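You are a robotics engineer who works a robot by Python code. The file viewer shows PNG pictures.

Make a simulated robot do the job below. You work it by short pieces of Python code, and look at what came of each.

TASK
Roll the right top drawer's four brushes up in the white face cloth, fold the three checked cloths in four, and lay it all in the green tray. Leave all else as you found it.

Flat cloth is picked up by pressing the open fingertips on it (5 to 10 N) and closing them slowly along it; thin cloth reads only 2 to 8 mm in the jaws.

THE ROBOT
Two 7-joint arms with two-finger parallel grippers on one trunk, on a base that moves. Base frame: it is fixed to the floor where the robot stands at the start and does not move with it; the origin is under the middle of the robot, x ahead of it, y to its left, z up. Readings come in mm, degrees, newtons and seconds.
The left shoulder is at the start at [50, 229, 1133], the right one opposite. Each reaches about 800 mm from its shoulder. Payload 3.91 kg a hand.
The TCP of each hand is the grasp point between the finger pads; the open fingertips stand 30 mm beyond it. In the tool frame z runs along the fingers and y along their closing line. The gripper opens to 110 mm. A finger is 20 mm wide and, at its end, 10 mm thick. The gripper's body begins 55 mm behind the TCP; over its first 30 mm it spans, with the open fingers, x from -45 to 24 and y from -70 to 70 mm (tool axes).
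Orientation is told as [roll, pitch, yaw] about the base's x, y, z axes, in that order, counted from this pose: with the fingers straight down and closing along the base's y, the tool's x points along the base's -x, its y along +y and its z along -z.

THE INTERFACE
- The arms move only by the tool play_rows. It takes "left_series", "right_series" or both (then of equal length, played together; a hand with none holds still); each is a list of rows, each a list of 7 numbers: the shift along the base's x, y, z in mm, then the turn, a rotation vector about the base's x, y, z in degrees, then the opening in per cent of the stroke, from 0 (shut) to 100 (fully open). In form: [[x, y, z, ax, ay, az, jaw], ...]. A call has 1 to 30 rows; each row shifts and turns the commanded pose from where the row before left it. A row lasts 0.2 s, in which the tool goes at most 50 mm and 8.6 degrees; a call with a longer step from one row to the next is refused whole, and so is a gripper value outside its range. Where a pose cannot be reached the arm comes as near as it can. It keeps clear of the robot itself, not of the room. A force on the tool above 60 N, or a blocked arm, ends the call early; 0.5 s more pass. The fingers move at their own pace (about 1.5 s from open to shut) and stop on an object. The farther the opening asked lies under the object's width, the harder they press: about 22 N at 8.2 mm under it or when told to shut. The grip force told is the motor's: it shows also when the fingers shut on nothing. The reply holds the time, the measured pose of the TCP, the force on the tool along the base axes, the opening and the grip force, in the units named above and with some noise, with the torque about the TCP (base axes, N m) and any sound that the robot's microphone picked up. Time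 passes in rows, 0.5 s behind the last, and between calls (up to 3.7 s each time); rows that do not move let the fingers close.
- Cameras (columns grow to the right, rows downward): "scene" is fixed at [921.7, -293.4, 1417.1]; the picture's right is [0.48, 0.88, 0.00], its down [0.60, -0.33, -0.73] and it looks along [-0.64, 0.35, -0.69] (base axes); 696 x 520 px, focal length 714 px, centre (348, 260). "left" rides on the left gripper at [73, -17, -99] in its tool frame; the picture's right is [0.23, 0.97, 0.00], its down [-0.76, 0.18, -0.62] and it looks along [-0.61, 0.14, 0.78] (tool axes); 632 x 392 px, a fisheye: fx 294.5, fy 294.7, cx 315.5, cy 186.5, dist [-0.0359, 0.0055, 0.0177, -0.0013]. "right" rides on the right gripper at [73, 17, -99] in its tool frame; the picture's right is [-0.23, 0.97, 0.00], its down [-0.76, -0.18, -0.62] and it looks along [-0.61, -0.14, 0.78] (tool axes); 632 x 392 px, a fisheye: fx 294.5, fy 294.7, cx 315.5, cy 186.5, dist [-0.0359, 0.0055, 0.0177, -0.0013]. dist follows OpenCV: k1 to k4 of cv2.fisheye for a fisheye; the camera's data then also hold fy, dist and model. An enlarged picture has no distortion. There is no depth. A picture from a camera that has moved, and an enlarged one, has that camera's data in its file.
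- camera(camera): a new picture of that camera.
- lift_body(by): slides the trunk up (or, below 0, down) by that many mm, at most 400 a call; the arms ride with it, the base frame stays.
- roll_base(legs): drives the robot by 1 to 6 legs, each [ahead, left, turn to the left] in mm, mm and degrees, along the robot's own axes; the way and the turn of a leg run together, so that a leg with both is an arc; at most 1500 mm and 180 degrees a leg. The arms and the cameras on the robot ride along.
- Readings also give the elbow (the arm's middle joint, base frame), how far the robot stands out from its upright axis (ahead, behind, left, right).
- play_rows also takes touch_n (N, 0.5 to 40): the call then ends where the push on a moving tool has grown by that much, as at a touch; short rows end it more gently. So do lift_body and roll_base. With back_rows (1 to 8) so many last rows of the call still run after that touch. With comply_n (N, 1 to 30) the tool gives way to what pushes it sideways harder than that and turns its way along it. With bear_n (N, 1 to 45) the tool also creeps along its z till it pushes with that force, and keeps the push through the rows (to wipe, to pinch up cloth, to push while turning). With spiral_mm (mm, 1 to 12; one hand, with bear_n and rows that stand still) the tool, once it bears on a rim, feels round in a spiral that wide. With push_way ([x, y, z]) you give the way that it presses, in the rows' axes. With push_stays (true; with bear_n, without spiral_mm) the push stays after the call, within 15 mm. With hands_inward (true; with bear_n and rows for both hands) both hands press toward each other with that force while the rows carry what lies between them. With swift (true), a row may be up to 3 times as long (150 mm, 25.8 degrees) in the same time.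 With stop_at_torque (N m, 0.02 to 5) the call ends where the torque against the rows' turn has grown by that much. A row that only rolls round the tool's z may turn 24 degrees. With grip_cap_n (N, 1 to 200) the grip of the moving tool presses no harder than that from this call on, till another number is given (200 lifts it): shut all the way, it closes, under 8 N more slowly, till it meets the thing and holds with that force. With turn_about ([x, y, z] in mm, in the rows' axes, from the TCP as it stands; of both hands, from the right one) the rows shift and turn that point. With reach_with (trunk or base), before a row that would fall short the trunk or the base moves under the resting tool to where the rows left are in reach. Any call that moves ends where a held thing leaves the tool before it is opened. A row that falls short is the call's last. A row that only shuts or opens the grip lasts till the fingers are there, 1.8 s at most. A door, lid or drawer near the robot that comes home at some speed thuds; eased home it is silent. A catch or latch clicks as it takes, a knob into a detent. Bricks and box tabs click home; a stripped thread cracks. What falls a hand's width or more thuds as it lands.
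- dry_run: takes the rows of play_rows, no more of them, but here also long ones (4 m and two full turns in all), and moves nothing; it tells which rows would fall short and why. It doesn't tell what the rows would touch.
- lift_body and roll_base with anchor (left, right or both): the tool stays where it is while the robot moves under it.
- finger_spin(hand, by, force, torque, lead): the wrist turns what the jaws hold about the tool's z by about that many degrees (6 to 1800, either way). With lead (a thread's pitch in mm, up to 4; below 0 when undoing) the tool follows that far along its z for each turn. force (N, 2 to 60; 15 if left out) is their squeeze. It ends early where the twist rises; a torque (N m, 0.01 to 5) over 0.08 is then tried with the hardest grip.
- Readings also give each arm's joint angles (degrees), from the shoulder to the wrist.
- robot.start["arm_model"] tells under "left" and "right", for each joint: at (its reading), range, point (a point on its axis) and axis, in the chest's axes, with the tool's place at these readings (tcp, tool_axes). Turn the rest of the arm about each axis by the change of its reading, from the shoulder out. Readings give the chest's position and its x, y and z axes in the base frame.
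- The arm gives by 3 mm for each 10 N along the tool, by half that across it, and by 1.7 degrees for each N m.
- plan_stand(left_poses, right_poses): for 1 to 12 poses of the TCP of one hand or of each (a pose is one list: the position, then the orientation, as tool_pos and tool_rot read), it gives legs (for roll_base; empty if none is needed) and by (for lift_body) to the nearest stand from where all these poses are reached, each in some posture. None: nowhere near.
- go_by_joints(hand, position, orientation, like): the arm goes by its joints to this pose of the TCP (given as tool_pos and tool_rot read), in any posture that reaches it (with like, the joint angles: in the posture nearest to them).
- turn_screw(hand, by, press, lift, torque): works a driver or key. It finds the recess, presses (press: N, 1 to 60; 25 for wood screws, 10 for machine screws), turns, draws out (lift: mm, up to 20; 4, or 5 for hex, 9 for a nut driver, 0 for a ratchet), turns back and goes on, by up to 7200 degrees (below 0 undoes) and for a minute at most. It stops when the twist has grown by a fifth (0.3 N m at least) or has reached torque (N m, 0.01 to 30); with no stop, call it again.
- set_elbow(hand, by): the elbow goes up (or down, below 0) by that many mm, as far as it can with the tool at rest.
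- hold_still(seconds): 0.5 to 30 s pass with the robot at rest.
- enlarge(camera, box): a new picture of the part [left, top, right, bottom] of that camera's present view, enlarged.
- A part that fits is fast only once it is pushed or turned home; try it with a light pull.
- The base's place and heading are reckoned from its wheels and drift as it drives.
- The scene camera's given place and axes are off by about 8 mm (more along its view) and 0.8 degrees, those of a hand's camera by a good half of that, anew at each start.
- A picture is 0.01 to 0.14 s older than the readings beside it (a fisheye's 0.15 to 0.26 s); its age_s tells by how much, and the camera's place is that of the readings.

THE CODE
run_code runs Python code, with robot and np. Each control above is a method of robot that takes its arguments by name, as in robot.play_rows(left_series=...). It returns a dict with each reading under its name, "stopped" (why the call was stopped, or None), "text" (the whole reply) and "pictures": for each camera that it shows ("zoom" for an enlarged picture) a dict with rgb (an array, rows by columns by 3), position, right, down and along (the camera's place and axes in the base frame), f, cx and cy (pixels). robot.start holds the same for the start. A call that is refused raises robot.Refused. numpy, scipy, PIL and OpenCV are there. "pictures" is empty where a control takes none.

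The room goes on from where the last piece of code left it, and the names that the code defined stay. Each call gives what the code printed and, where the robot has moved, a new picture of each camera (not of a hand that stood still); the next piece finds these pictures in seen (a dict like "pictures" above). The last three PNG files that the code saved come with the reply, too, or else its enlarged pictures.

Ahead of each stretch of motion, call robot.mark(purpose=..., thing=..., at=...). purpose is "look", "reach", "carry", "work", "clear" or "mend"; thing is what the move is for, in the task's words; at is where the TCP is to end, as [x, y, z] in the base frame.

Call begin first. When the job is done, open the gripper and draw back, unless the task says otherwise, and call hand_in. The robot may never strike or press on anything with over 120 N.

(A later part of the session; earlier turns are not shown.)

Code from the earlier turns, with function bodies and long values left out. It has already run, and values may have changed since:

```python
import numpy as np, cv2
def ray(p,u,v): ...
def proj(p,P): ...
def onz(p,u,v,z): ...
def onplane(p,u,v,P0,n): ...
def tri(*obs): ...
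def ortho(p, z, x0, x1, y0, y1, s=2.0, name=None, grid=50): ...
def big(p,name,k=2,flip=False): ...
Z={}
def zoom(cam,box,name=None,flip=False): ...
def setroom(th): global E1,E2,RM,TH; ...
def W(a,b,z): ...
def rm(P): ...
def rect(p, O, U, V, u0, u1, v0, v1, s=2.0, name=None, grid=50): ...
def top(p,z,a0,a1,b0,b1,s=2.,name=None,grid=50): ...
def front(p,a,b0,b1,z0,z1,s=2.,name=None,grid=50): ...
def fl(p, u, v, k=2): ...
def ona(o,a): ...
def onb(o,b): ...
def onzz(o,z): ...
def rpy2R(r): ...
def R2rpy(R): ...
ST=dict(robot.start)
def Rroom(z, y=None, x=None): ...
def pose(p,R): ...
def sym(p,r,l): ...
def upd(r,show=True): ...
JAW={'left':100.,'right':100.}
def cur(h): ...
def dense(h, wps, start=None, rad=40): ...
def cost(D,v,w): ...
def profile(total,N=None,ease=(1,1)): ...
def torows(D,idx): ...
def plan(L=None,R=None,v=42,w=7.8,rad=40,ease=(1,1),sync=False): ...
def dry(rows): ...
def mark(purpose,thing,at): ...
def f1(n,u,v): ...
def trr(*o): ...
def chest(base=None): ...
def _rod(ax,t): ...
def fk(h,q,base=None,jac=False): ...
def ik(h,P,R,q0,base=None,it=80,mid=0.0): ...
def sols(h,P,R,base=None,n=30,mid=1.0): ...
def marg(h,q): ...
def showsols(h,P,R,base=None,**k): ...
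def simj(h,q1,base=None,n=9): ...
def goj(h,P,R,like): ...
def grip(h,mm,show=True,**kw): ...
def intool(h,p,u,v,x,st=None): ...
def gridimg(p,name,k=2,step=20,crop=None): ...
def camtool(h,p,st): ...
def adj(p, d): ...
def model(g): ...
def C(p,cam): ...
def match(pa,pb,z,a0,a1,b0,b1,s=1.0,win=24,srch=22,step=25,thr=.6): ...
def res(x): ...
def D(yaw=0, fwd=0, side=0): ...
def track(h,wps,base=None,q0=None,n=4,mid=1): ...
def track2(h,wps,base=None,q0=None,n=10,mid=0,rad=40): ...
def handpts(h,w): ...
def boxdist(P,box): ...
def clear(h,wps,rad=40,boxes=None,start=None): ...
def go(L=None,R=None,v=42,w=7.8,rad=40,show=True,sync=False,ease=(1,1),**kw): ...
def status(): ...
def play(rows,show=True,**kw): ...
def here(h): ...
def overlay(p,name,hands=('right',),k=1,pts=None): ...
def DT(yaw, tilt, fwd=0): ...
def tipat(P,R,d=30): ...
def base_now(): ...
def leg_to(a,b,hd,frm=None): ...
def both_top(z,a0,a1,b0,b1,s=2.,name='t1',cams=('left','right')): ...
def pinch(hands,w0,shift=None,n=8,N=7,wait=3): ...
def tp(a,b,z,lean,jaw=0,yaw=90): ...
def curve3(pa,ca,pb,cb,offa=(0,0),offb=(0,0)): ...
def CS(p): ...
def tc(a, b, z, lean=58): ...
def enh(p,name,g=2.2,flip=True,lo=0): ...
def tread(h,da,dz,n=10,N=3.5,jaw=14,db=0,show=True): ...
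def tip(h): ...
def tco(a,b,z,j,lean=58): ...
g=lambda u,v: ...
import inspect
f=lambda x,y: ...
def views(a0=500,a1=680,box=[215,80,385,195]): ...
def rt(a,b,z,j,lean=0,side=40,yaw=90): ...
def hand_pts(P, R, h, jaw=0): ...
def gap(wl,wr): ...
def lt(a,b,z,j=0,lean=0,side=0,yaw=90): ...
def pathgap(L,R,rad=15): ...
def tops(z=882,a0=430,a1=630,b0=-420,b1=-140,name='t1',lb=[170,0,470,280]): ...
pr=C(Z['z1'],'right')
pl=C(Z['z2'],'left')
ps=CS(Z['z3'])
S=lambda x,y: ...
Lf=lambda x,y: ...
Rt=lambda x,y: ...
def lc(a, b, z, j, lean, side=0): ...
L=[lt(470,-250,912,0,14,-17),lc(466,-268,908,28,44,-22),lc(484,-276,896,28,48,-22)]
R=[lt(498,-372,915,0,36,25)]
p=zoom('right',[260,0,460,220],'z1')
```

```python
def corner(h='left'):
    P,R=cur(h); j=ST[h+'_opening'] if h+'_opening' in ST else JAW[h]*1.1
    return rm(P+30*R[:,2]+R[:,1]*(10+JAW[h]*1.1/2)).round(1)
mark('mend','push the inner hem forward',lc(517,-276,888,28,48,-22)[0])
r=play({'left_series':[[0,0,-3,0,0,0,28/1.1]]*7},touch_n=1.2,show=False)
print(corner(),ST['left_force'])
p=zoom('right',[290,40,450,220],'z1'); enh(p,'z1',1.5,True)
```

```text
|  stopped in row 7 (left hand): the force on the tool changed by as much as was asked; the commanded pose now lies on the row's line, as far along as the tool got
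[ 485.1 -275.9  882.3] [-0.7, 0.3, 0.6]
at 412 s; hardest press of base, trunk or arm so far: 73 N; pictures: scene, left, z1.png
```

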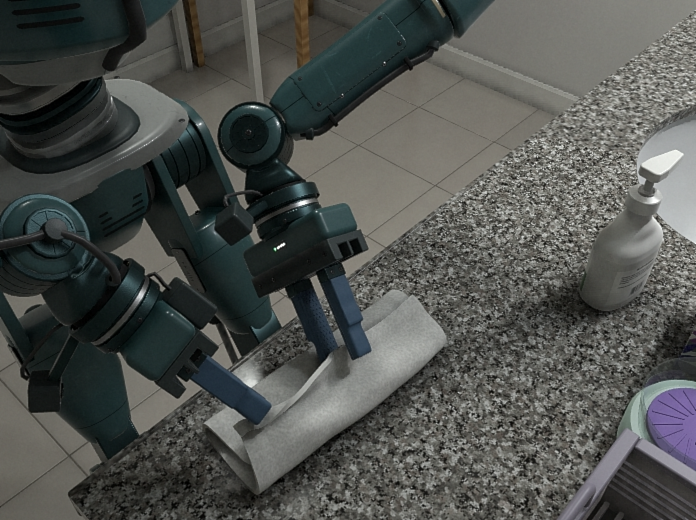

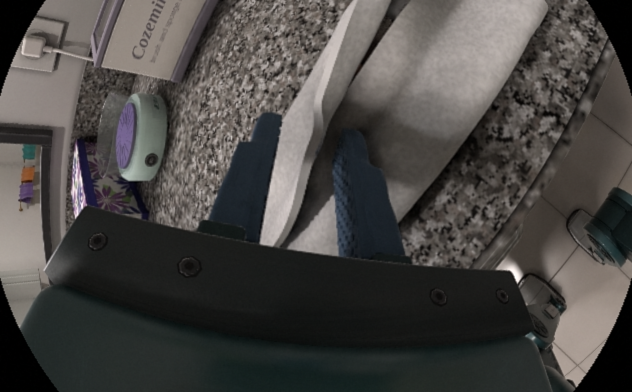

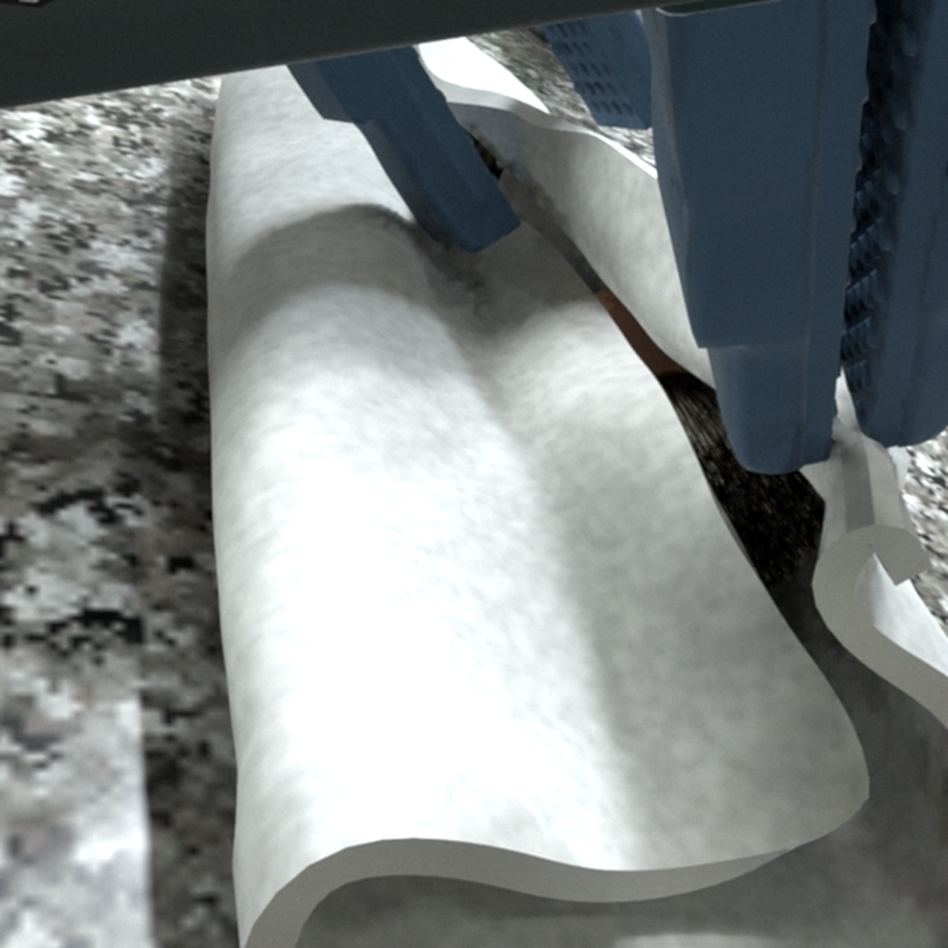

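```python
d=RM@np.array([16,0,4.])/6
r=play({'left_series':[[0,0,-1.5,0,0,0,28/1.1],[0,0,0,0,0,0,28/1.1]]+[[*map(float,d),0,0,0,28/1.1]]*6},bear_n=1.5,push_way=[0,0,-1])
print(corner())
p=zoom('right',[290,40,450,220],'z1'); enh(p,'z1',1.5,True)
tops(880,420,570,lb=[200,0,520,280])
```

```text
t=413.6
 left: [ 494.  -261.4  916.9] z[ 0.74 -0.25 -0.62] y[-0.67 -0.28 -0.69] F[-1.   0.2  0.2] w=27.0 g=0.1 q=[88, 14, -123, 118, -164, 73, 51] elb=[ 419.   40. 1181.]
 right: [ 480.6 -382.9  937.1] z[ 0.58  0.35 -0.73] y[-0.81  0.25 -0.53] F[ 0.7 -0.1 -0.5] w=2.7 g=22.3 q=[94, 53, -124, 132, 23, -47, 28] elb=[ 314. -715. 1204.]
 chest [  65. -248. 1203.] hd 0.1
[ 500.3 -275.6  881.8]
at 415 s; hardest press of base, trunk or arm so far: 73 N; pictures: scene, left, z1.png, t1.png
```

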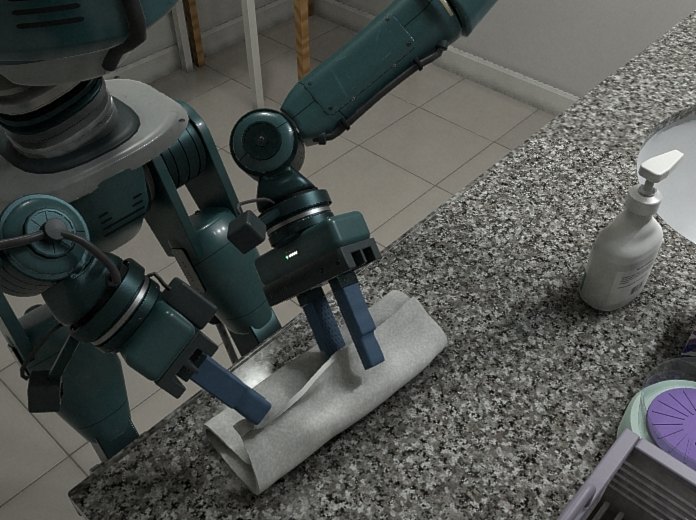

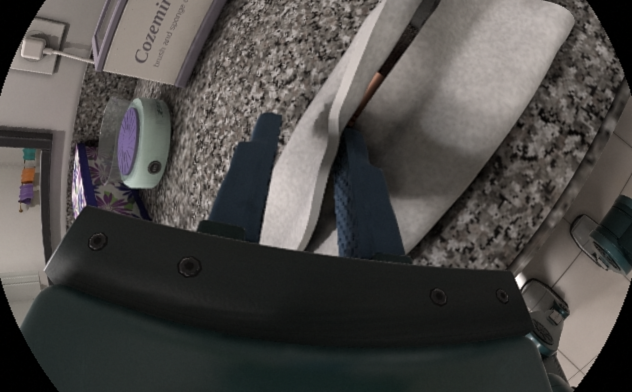

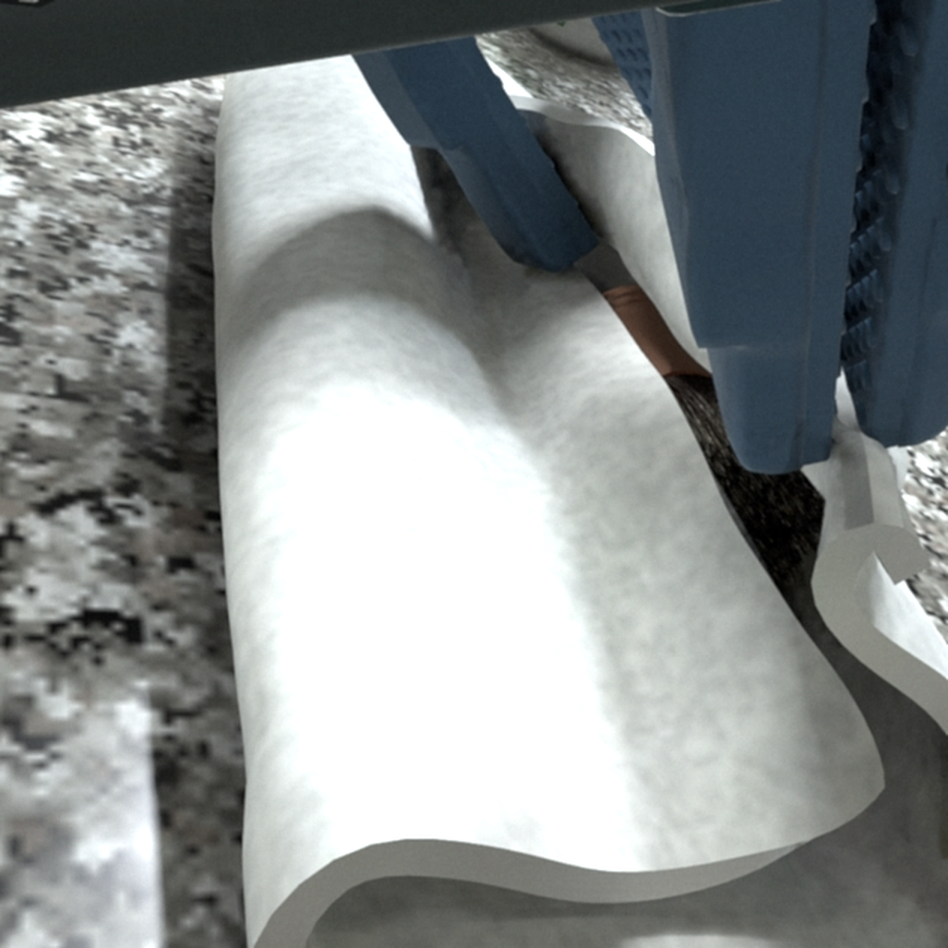

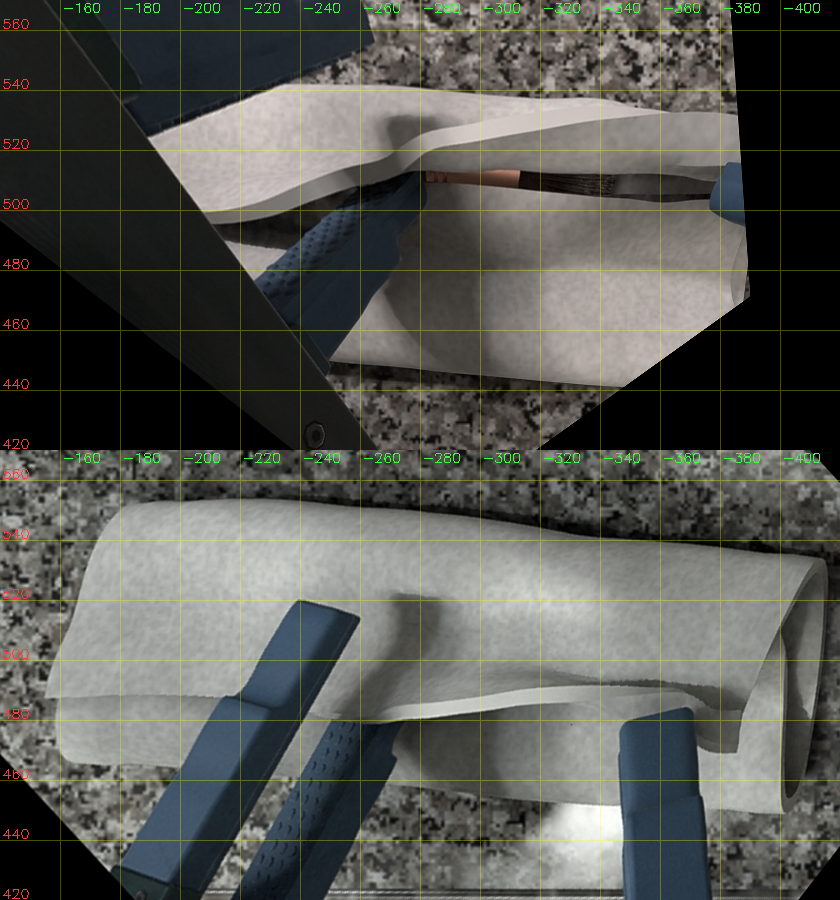

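```python
mark('mend','take the tail in the left hand',here('left'))
grip('left',0)
p=zoom('left',[190,0,430,200],'z2'); enh(p,'z2',1.3,True)
```

```text
t=415.5
 left: [ 494.  -261.4  916.9] z[ 0.74 -0.25 -0.62] y[-0.67 -0.28 -0.69] F[-0.7  0.2  0.3] w=2.9 g=22.0 q=[88, 14, -123, 118, -164, 73, 51] elb=[ 419.   40. 1181.]
 right: [ 480.5 -382.8  937.1] z[ 0.58  0.35 -0.73] y[-0.81  0.25 -0.53] F[ 0.7 -0.1 -0.4] w=2.7 g=21.7 q=[94, 53, -124, 132, 23, -47, 28] elb=[ 314. -715. 1204.]
 chest [  65. -248. 1203.] hd 0.1
at 416 s; hardest press of base, trunk or arm so far: 73 N; pictures: scene, left, z2.png
```

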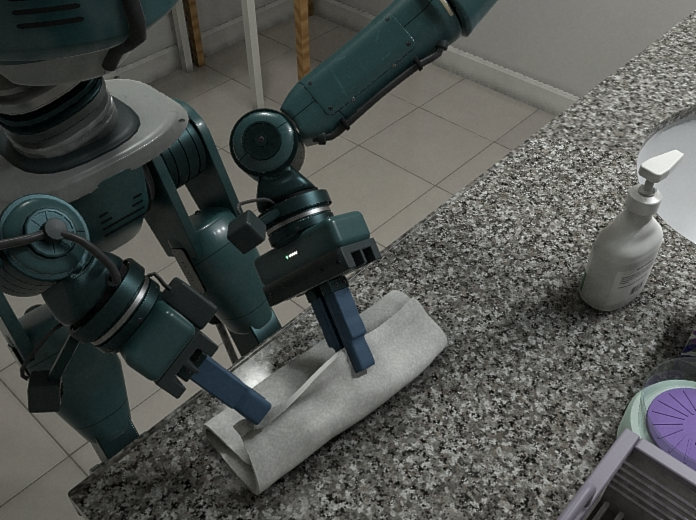

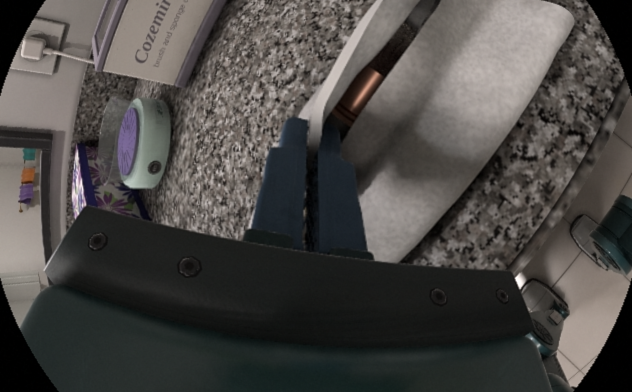

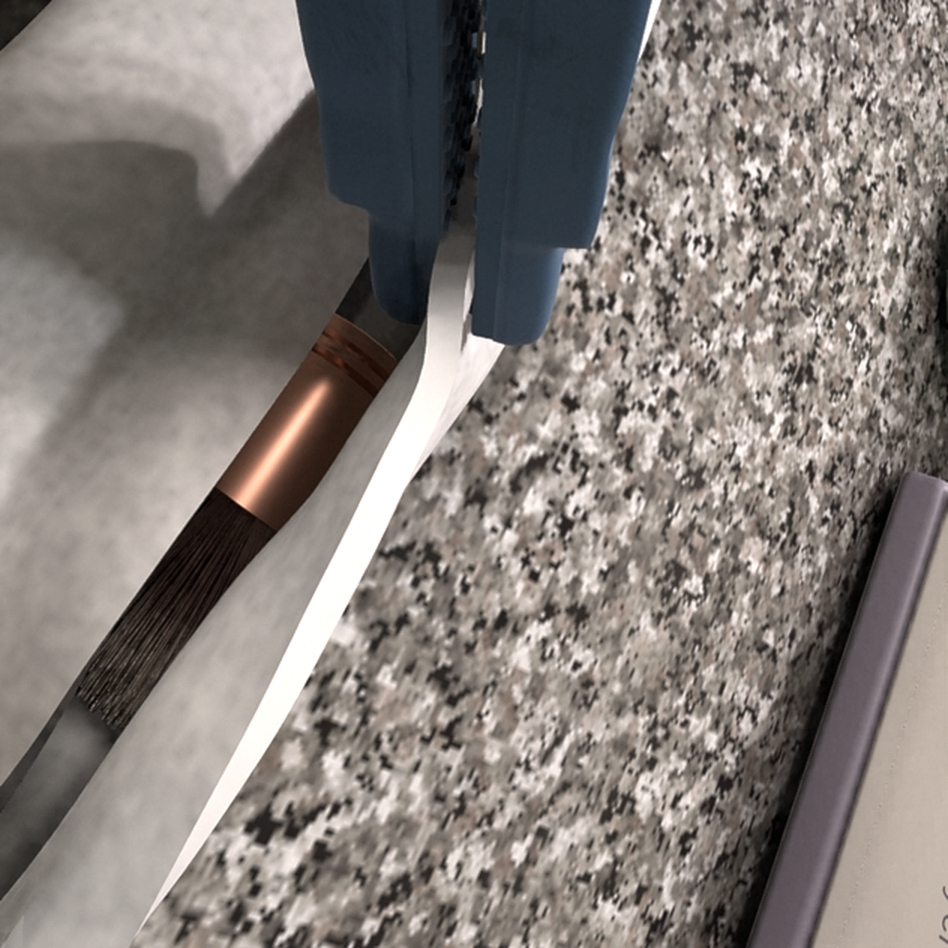

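```python
print(tip('left'),tip('right'))
mark('mend','open the flap',tipat((560,-267,900),D(90,-8,-15)))
L=[lt(532,-267,908,0,22,-19),lt(560,-267,899,0,-8,-15)]
R=[lt(528,-374,921,0,22,25),lt(562,-378,905,0,10,25)]
print(pathgap(L,R,10))
go(L=L,R=R,v=14,rad=10,sync=True,show=False)
go(R=[lt(561,-380,907,26,10,25),lt(540,-405,930,34,4,34),lt(508,-425,918,36,0,38)],v=20,rad=12)
p=zoom('right',[240,20,440,200],'z1'); enh(p,'z1',1.6,True)
p=zoom('left',[290,0,530,200],'z2'); enh(p,'z2',1.3,True)
p=zoom('scene',[190,380,370,520],'z3'); enh(p,'z3',1.8,False)
```

```text
[ 516.3 -268.9  898.3] [ 498.  -372.4  915.1]
[29.6, 32.1, 34.5, 36.9, 39.0, 40.7, 42.5, 44.1, 45.7, 47.1, 48.4, 49.8, 51.1, 51.6, 51.8, 52.2, 52.6, 52.6, 51.6, 50.0, 48.5]
t=420.1
 left: [ 564.6 -259.   927.8] z[-0.14 -0.25 -0.96] y[-0.99  0.04  0.14] F[-0.6  0.3  0.1] w=2.9 g=21.8 q=[92, 10, -111, 70, -65, 64, -40] elb=[ 423.   20. 1203.]
 right: [ 508.2 -443.7  942.1] z[ 0.    0.61 -0.79] y[-1.  0. -0.] F[ 0.1 -0.1 -0.1] w=34.7 g=0.0 q=[90, 60, -110, 102, 122, -49, -67] elb=[ 287. -735. 1196.]
 chest [  65. -248. 1203.] hd 0.1
at 420 s; hardest press of base, trunk or arm so far: 73 N; pictures: scene, right, left, z1.png, z2.png, z3.png
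```

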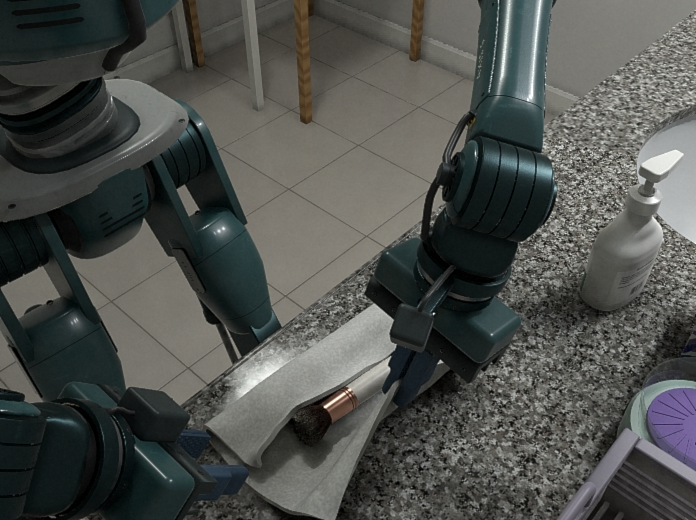

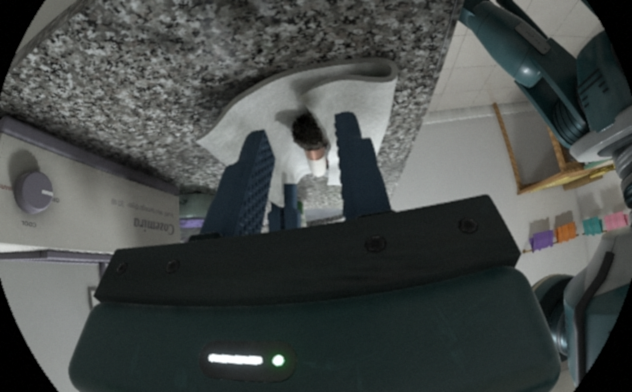

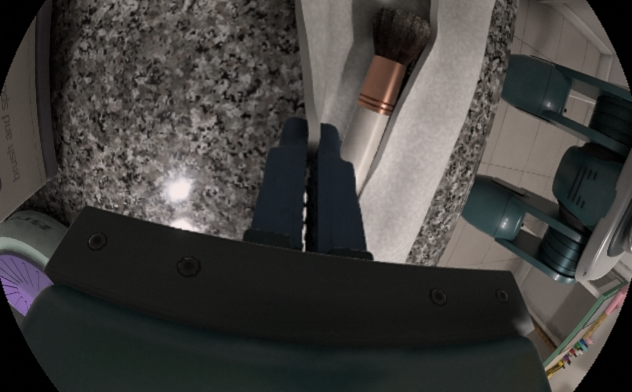

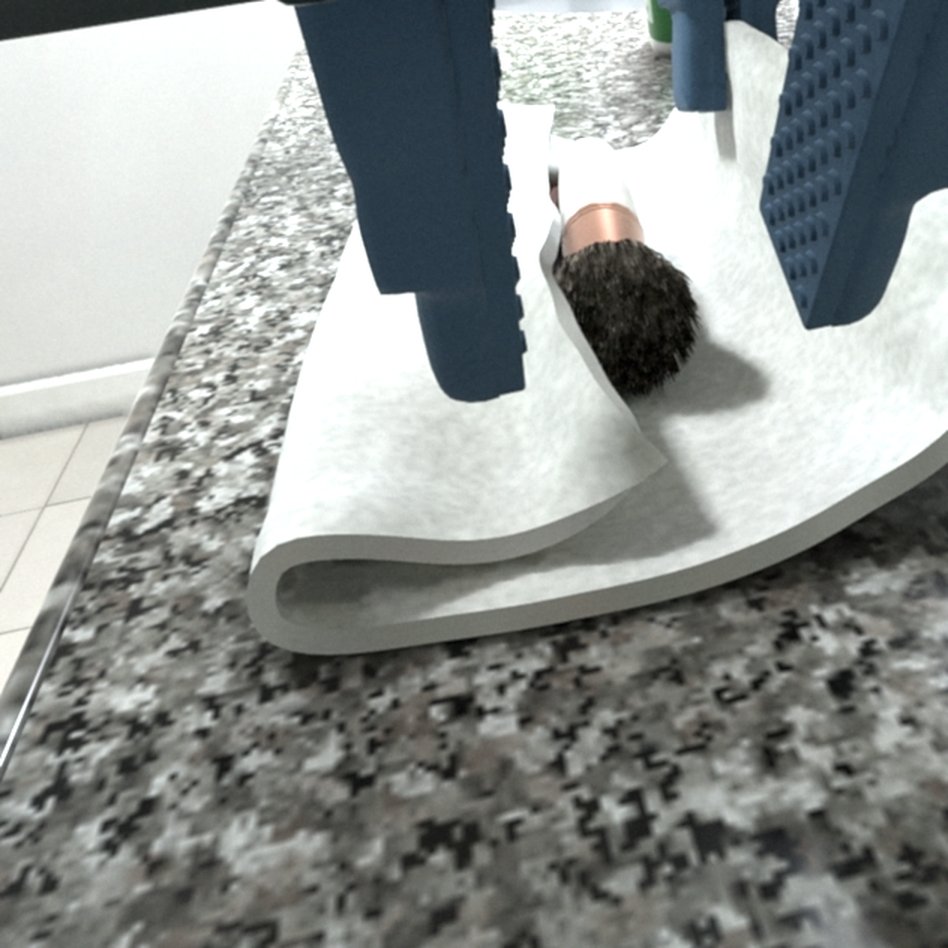

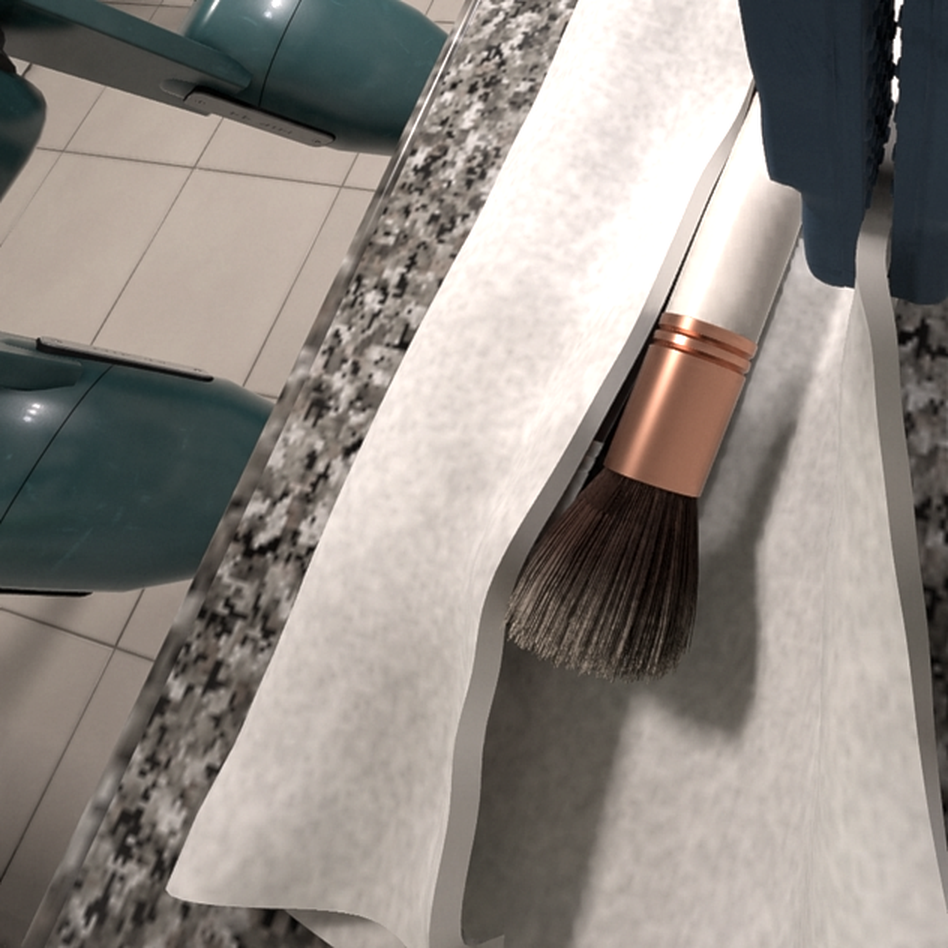

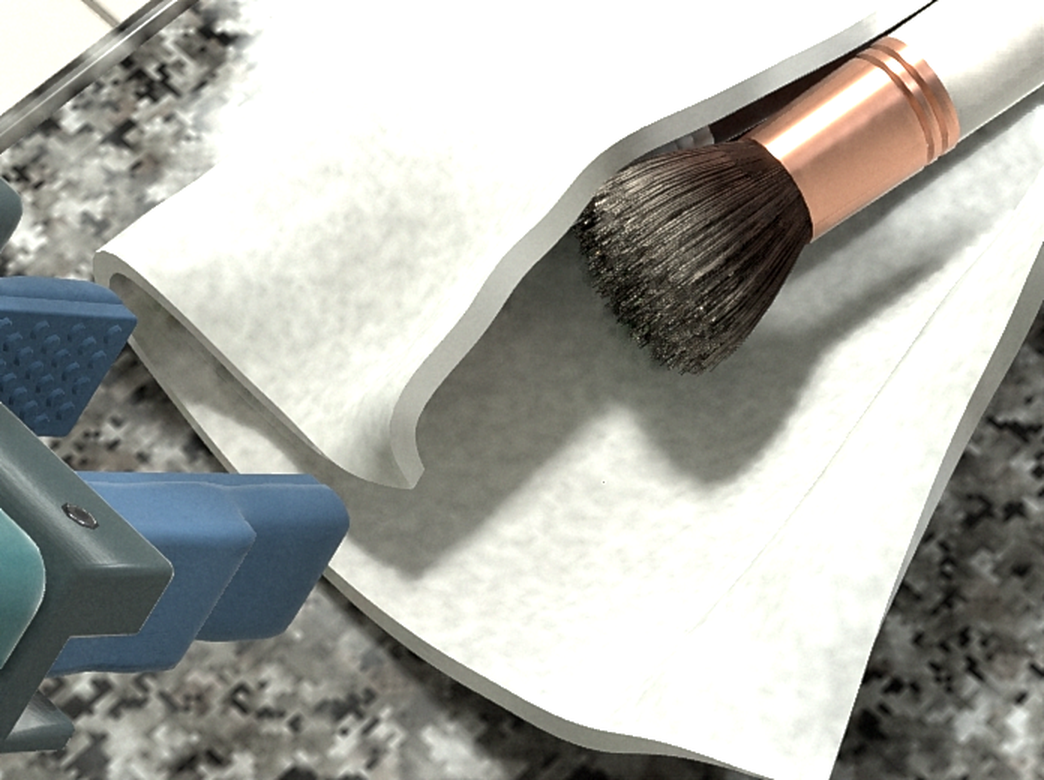

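```python
pr=C(Z['z1'],'right'); pl=C(Z['z2'],'left'); ps=CS(Z['z3'])
S=lambda x,y:(ps,x/1.5,y/1.5); Lf=lambda x,y:(pl,632-x/1.5,632-y/1.5); Rt=lambda x,y:(pr,632-x/1.5,632-y/1.5)
print('corner',trr(S(414,487),Rt(668,461)))
print('edge bend',trr(S(398,410),Rt(635,420)))
print('edge at head',trr(S(600,160),Rt(545,255)), trr(S(600,160),Lf(510,560)))
print('ferrule end',trr(S(783,190),Lf(652,478)),'start',trr(S(925,85),Lf(708,328)))
print('fold end',trr(S(95,265),Rt(247,595)))
print('valley right edge',[onb(Rt(*xy),-392) for xy in [(400,537),(480,540),(550,522),(600,500)]])
tops(876,420,620,lb=[280,0,560,280])
```

```text
corner (array([ 513.9, -393.9,  874.6]), [0.5, 0.5])
edge bend (array([ 508.4, -390.6,  882.7]), [1.4, 1.4])
edge at head (array([ 502.7, -342.2,  894.3]), [0.5, 0.5]) (array([ 489.8, -331.9,  871.5]), [1.4, 1.4])
ferrule end (array([ 512. , -312.5,  864.3]), [1.8, 1.8]) start (array([ 514.6, -280.3,  862.5]), [1.5, 1.5])
fold end (array([ 445.7, -401.1,  871.7]), [0.6, 0.6])
valley right edge [array([ 468.3, -392. ,  870.4]), array([ 480.9, -392. ,  866.7]), array([ 492.8, -392. ,  867.1]), array([ 501.6, -392. ,  869.2])]
at 420 s; hardest press of base, trunk or arm so far: 73 N; pictures: t1.png
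```

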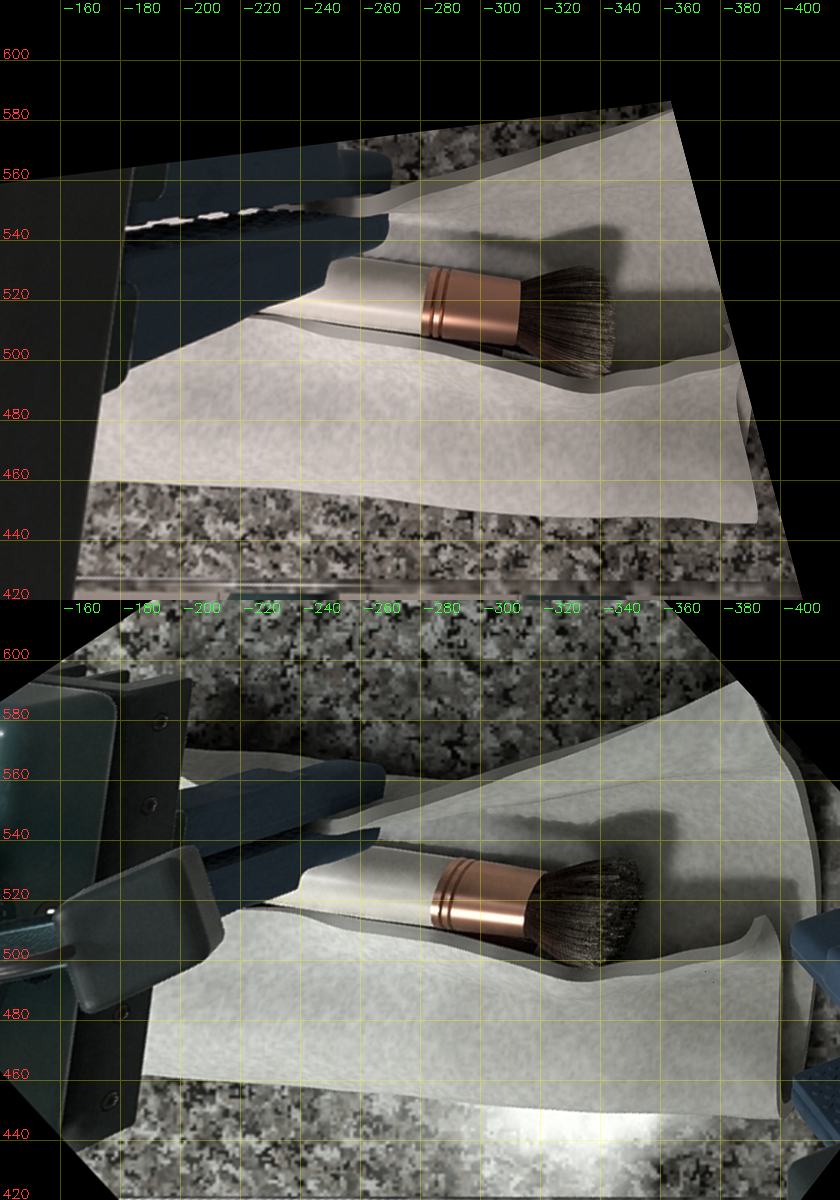

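```python
mark('mend','hem of the face cloth',tipat((498,-371,877),D(90,-15,30)))
go(R=[lt(501,-385,902,26,-12,32),lt(498,-371,877,24,-15,30)],v=18,rad=8,show=False)
grip('right',0)
p=zoom('right',[230,40,430,200],'z1'); enh(p,'z1',1.8,True)
```

```text
t=422.6
 left: [ 564.5 -259.1  927.8] z[-0.14 -0.25 -0.96] y[-0.99  0.04  0.14] F[-0.6  0.3  0.1] w=2.9 g=21.9 q=[91, 10, -111, 70, -65, 64, -40] elb=[ 423.   20. 1204.]
 right: [ 506.2 -385.5  901.8] z[-0.26  0.49 -0.83] y[-0.97 -0.13  0.23] F[-0.1  0.1  0.3] w=2.7 g=21.7 q=[87, 42, -112, 89, 126, -59, -64] elb=[ 359. -669. 1184.]
 chest [  65. -248. 1203.] hd 0.1
at 423 s; hardest press of base, trunk or arm so far: 73 N; pictures: scene, right, z1.png
```

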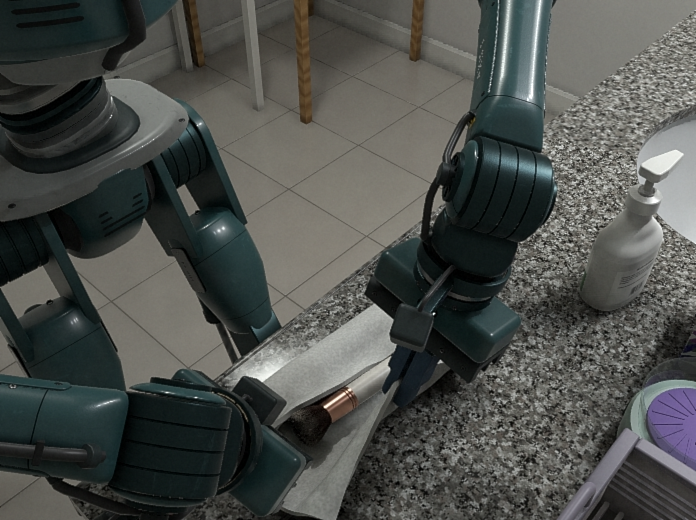

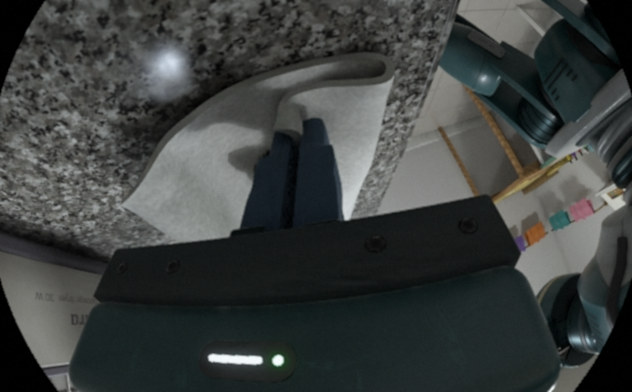

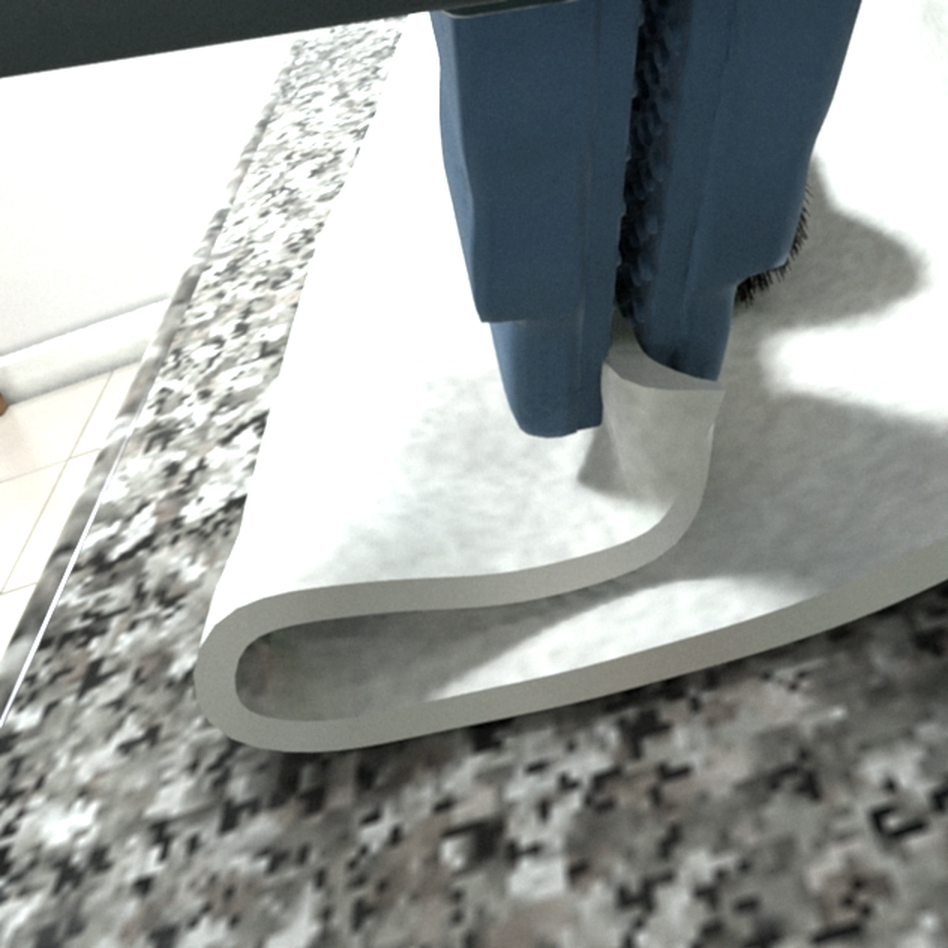

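```python
mark('mend','lift the hem',tipat((486,-370,922),D(90,-15,30)))
go(R=[lt(488,-371,903,0,-15,30),lt(486,-370,922,0,-15,30)],v=12,rad=8)
tops(872,420,620,lb=[280,0,560,280])
p=zoom('left',[290,0,530,240],'z2'); enh(p,'z2',1.5,True)
```

```text
t=424.3
 left: [ 564.6 -259.1  927.9] z[-0.14 -0.25 -0.96] y[-0.99  0.04  0.14] F[-0.4  0.4  0. ] w=2.9 g=22.4 q=[92, 10, -111, 70, -64, 64, -40] elb=[ 423.   19. 1205.]
 right: [ 493.9 -384.7  947.3] z[-0.26  0.48 -0.84] y[-0.97 -0.13  0.22] F[-0.1  0.  -0.1] w=2.7 g=22.6 q=[94, 45, -113, 96, 126, -61, -59] elb=[ 349. -682. 1210.]
 chest [  65. -248. 1202.] hd 0.1
at 424 s; hardest press of base, trunk or arm so far: 73 N; pictures: scene, right, t1.png, z2.png
```

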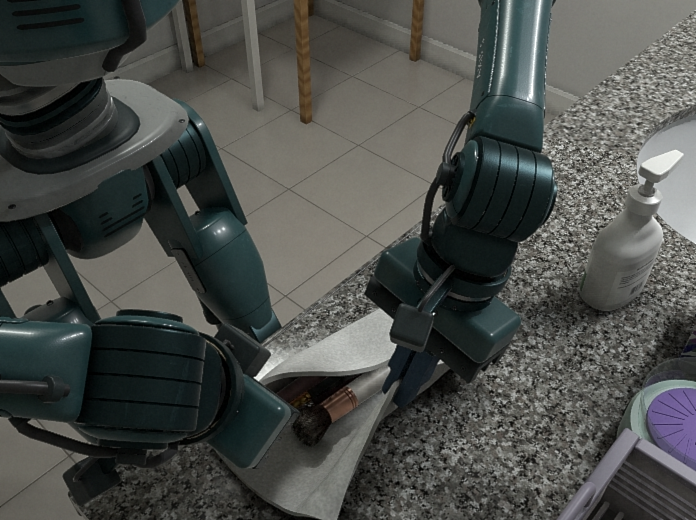

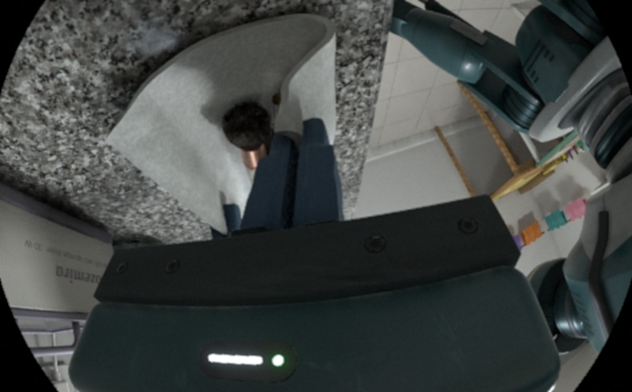

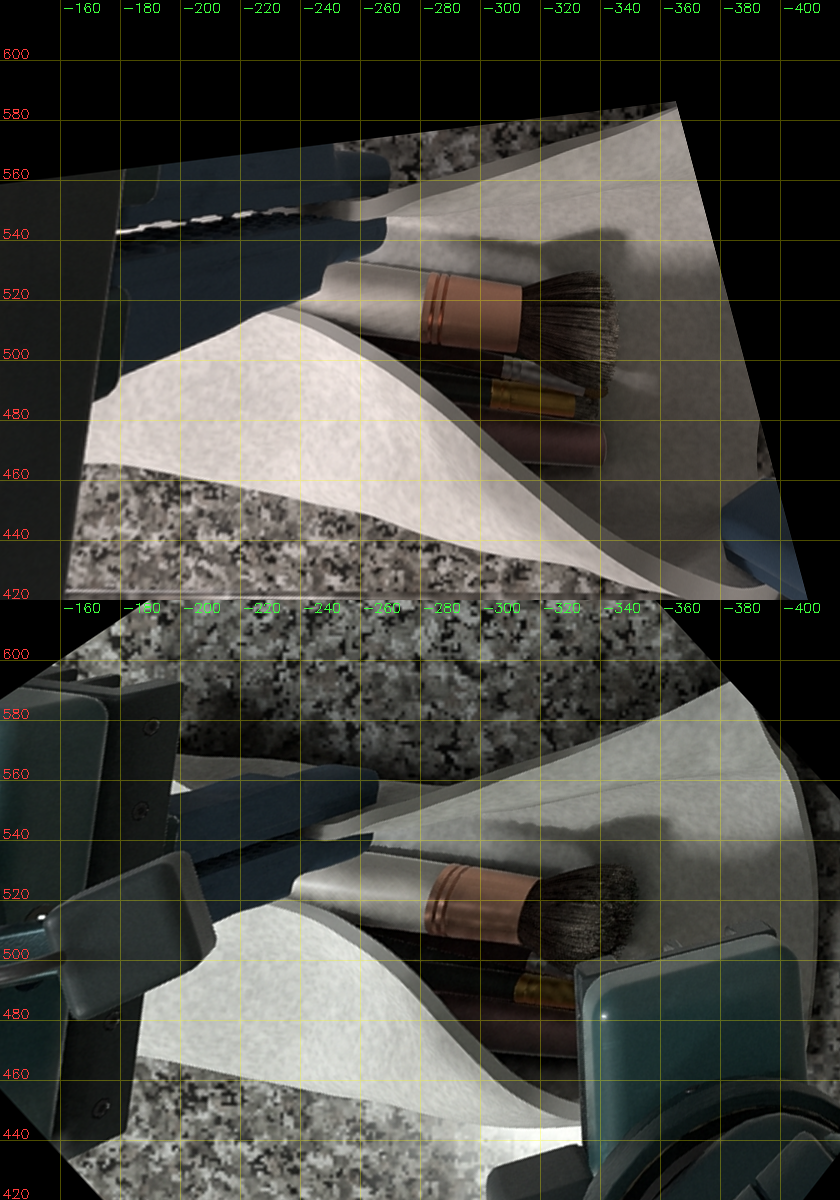

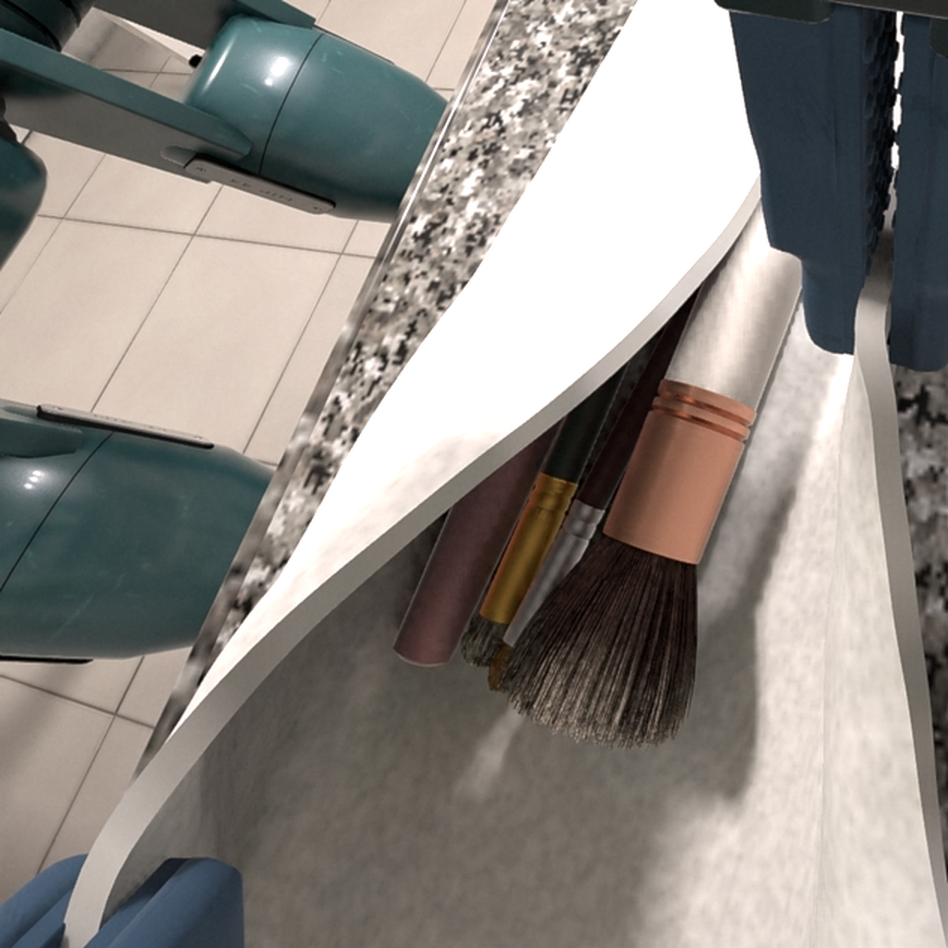

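```python
mark('work','lay the hem over the brushes',tipat((530,-373,889),D(90,-28,30)))
R=[lt(515,-372,916,0,-24,30),lt(530,-373,889,0,-28,30)]
print(pathgap([lt(560,-267,899,0,-8,-15)],R,12))
go(R=R,v=12,rad=12)
tops(884,420,620,lb=[280,0,560,280])
p=zoom('left',[290,0,530,240],'z2'); enh(p,'z2',1.5,True)
```

```text
[44.5, 44.7, 44.8, 44.8, 44.7, 44.7, 44.7, 44.7, 45.1, 45.5, 45.9, 46.8, 48.0, 49.7, 50.9, 52.2, 53.7, 55.2, 56.8, 58.1, 59.2]
t=426.1
 left: [ 564.5 -259.2  927.9] z[-0.14 -0.25 -0.96] y[-0.99  0.04  0.14] F[-0.6  0.4  0. ] w=2.9 g=22.2 q=[92, 10, -111, 70, -64, 64, -40] elb=[ 423.   19. 1205.]
 right: [ 543.8 -385.5  911.8] z[-0.47  0.44 -0.77] y[-0.88 -0.23  0.41] F[ 0.1 -0.3  0.1] w=2.7 g=21.9 q=[85, 29, -111, 65, 136, -80, -74] elb=[ 394. -612. 1171.]
 chest [  65. -248. 1202.] hd 0.1
at 426 s; hardest press of base, trunk or arm so far: 73 N; pictures: scene, right, t1.png, z2.png
```

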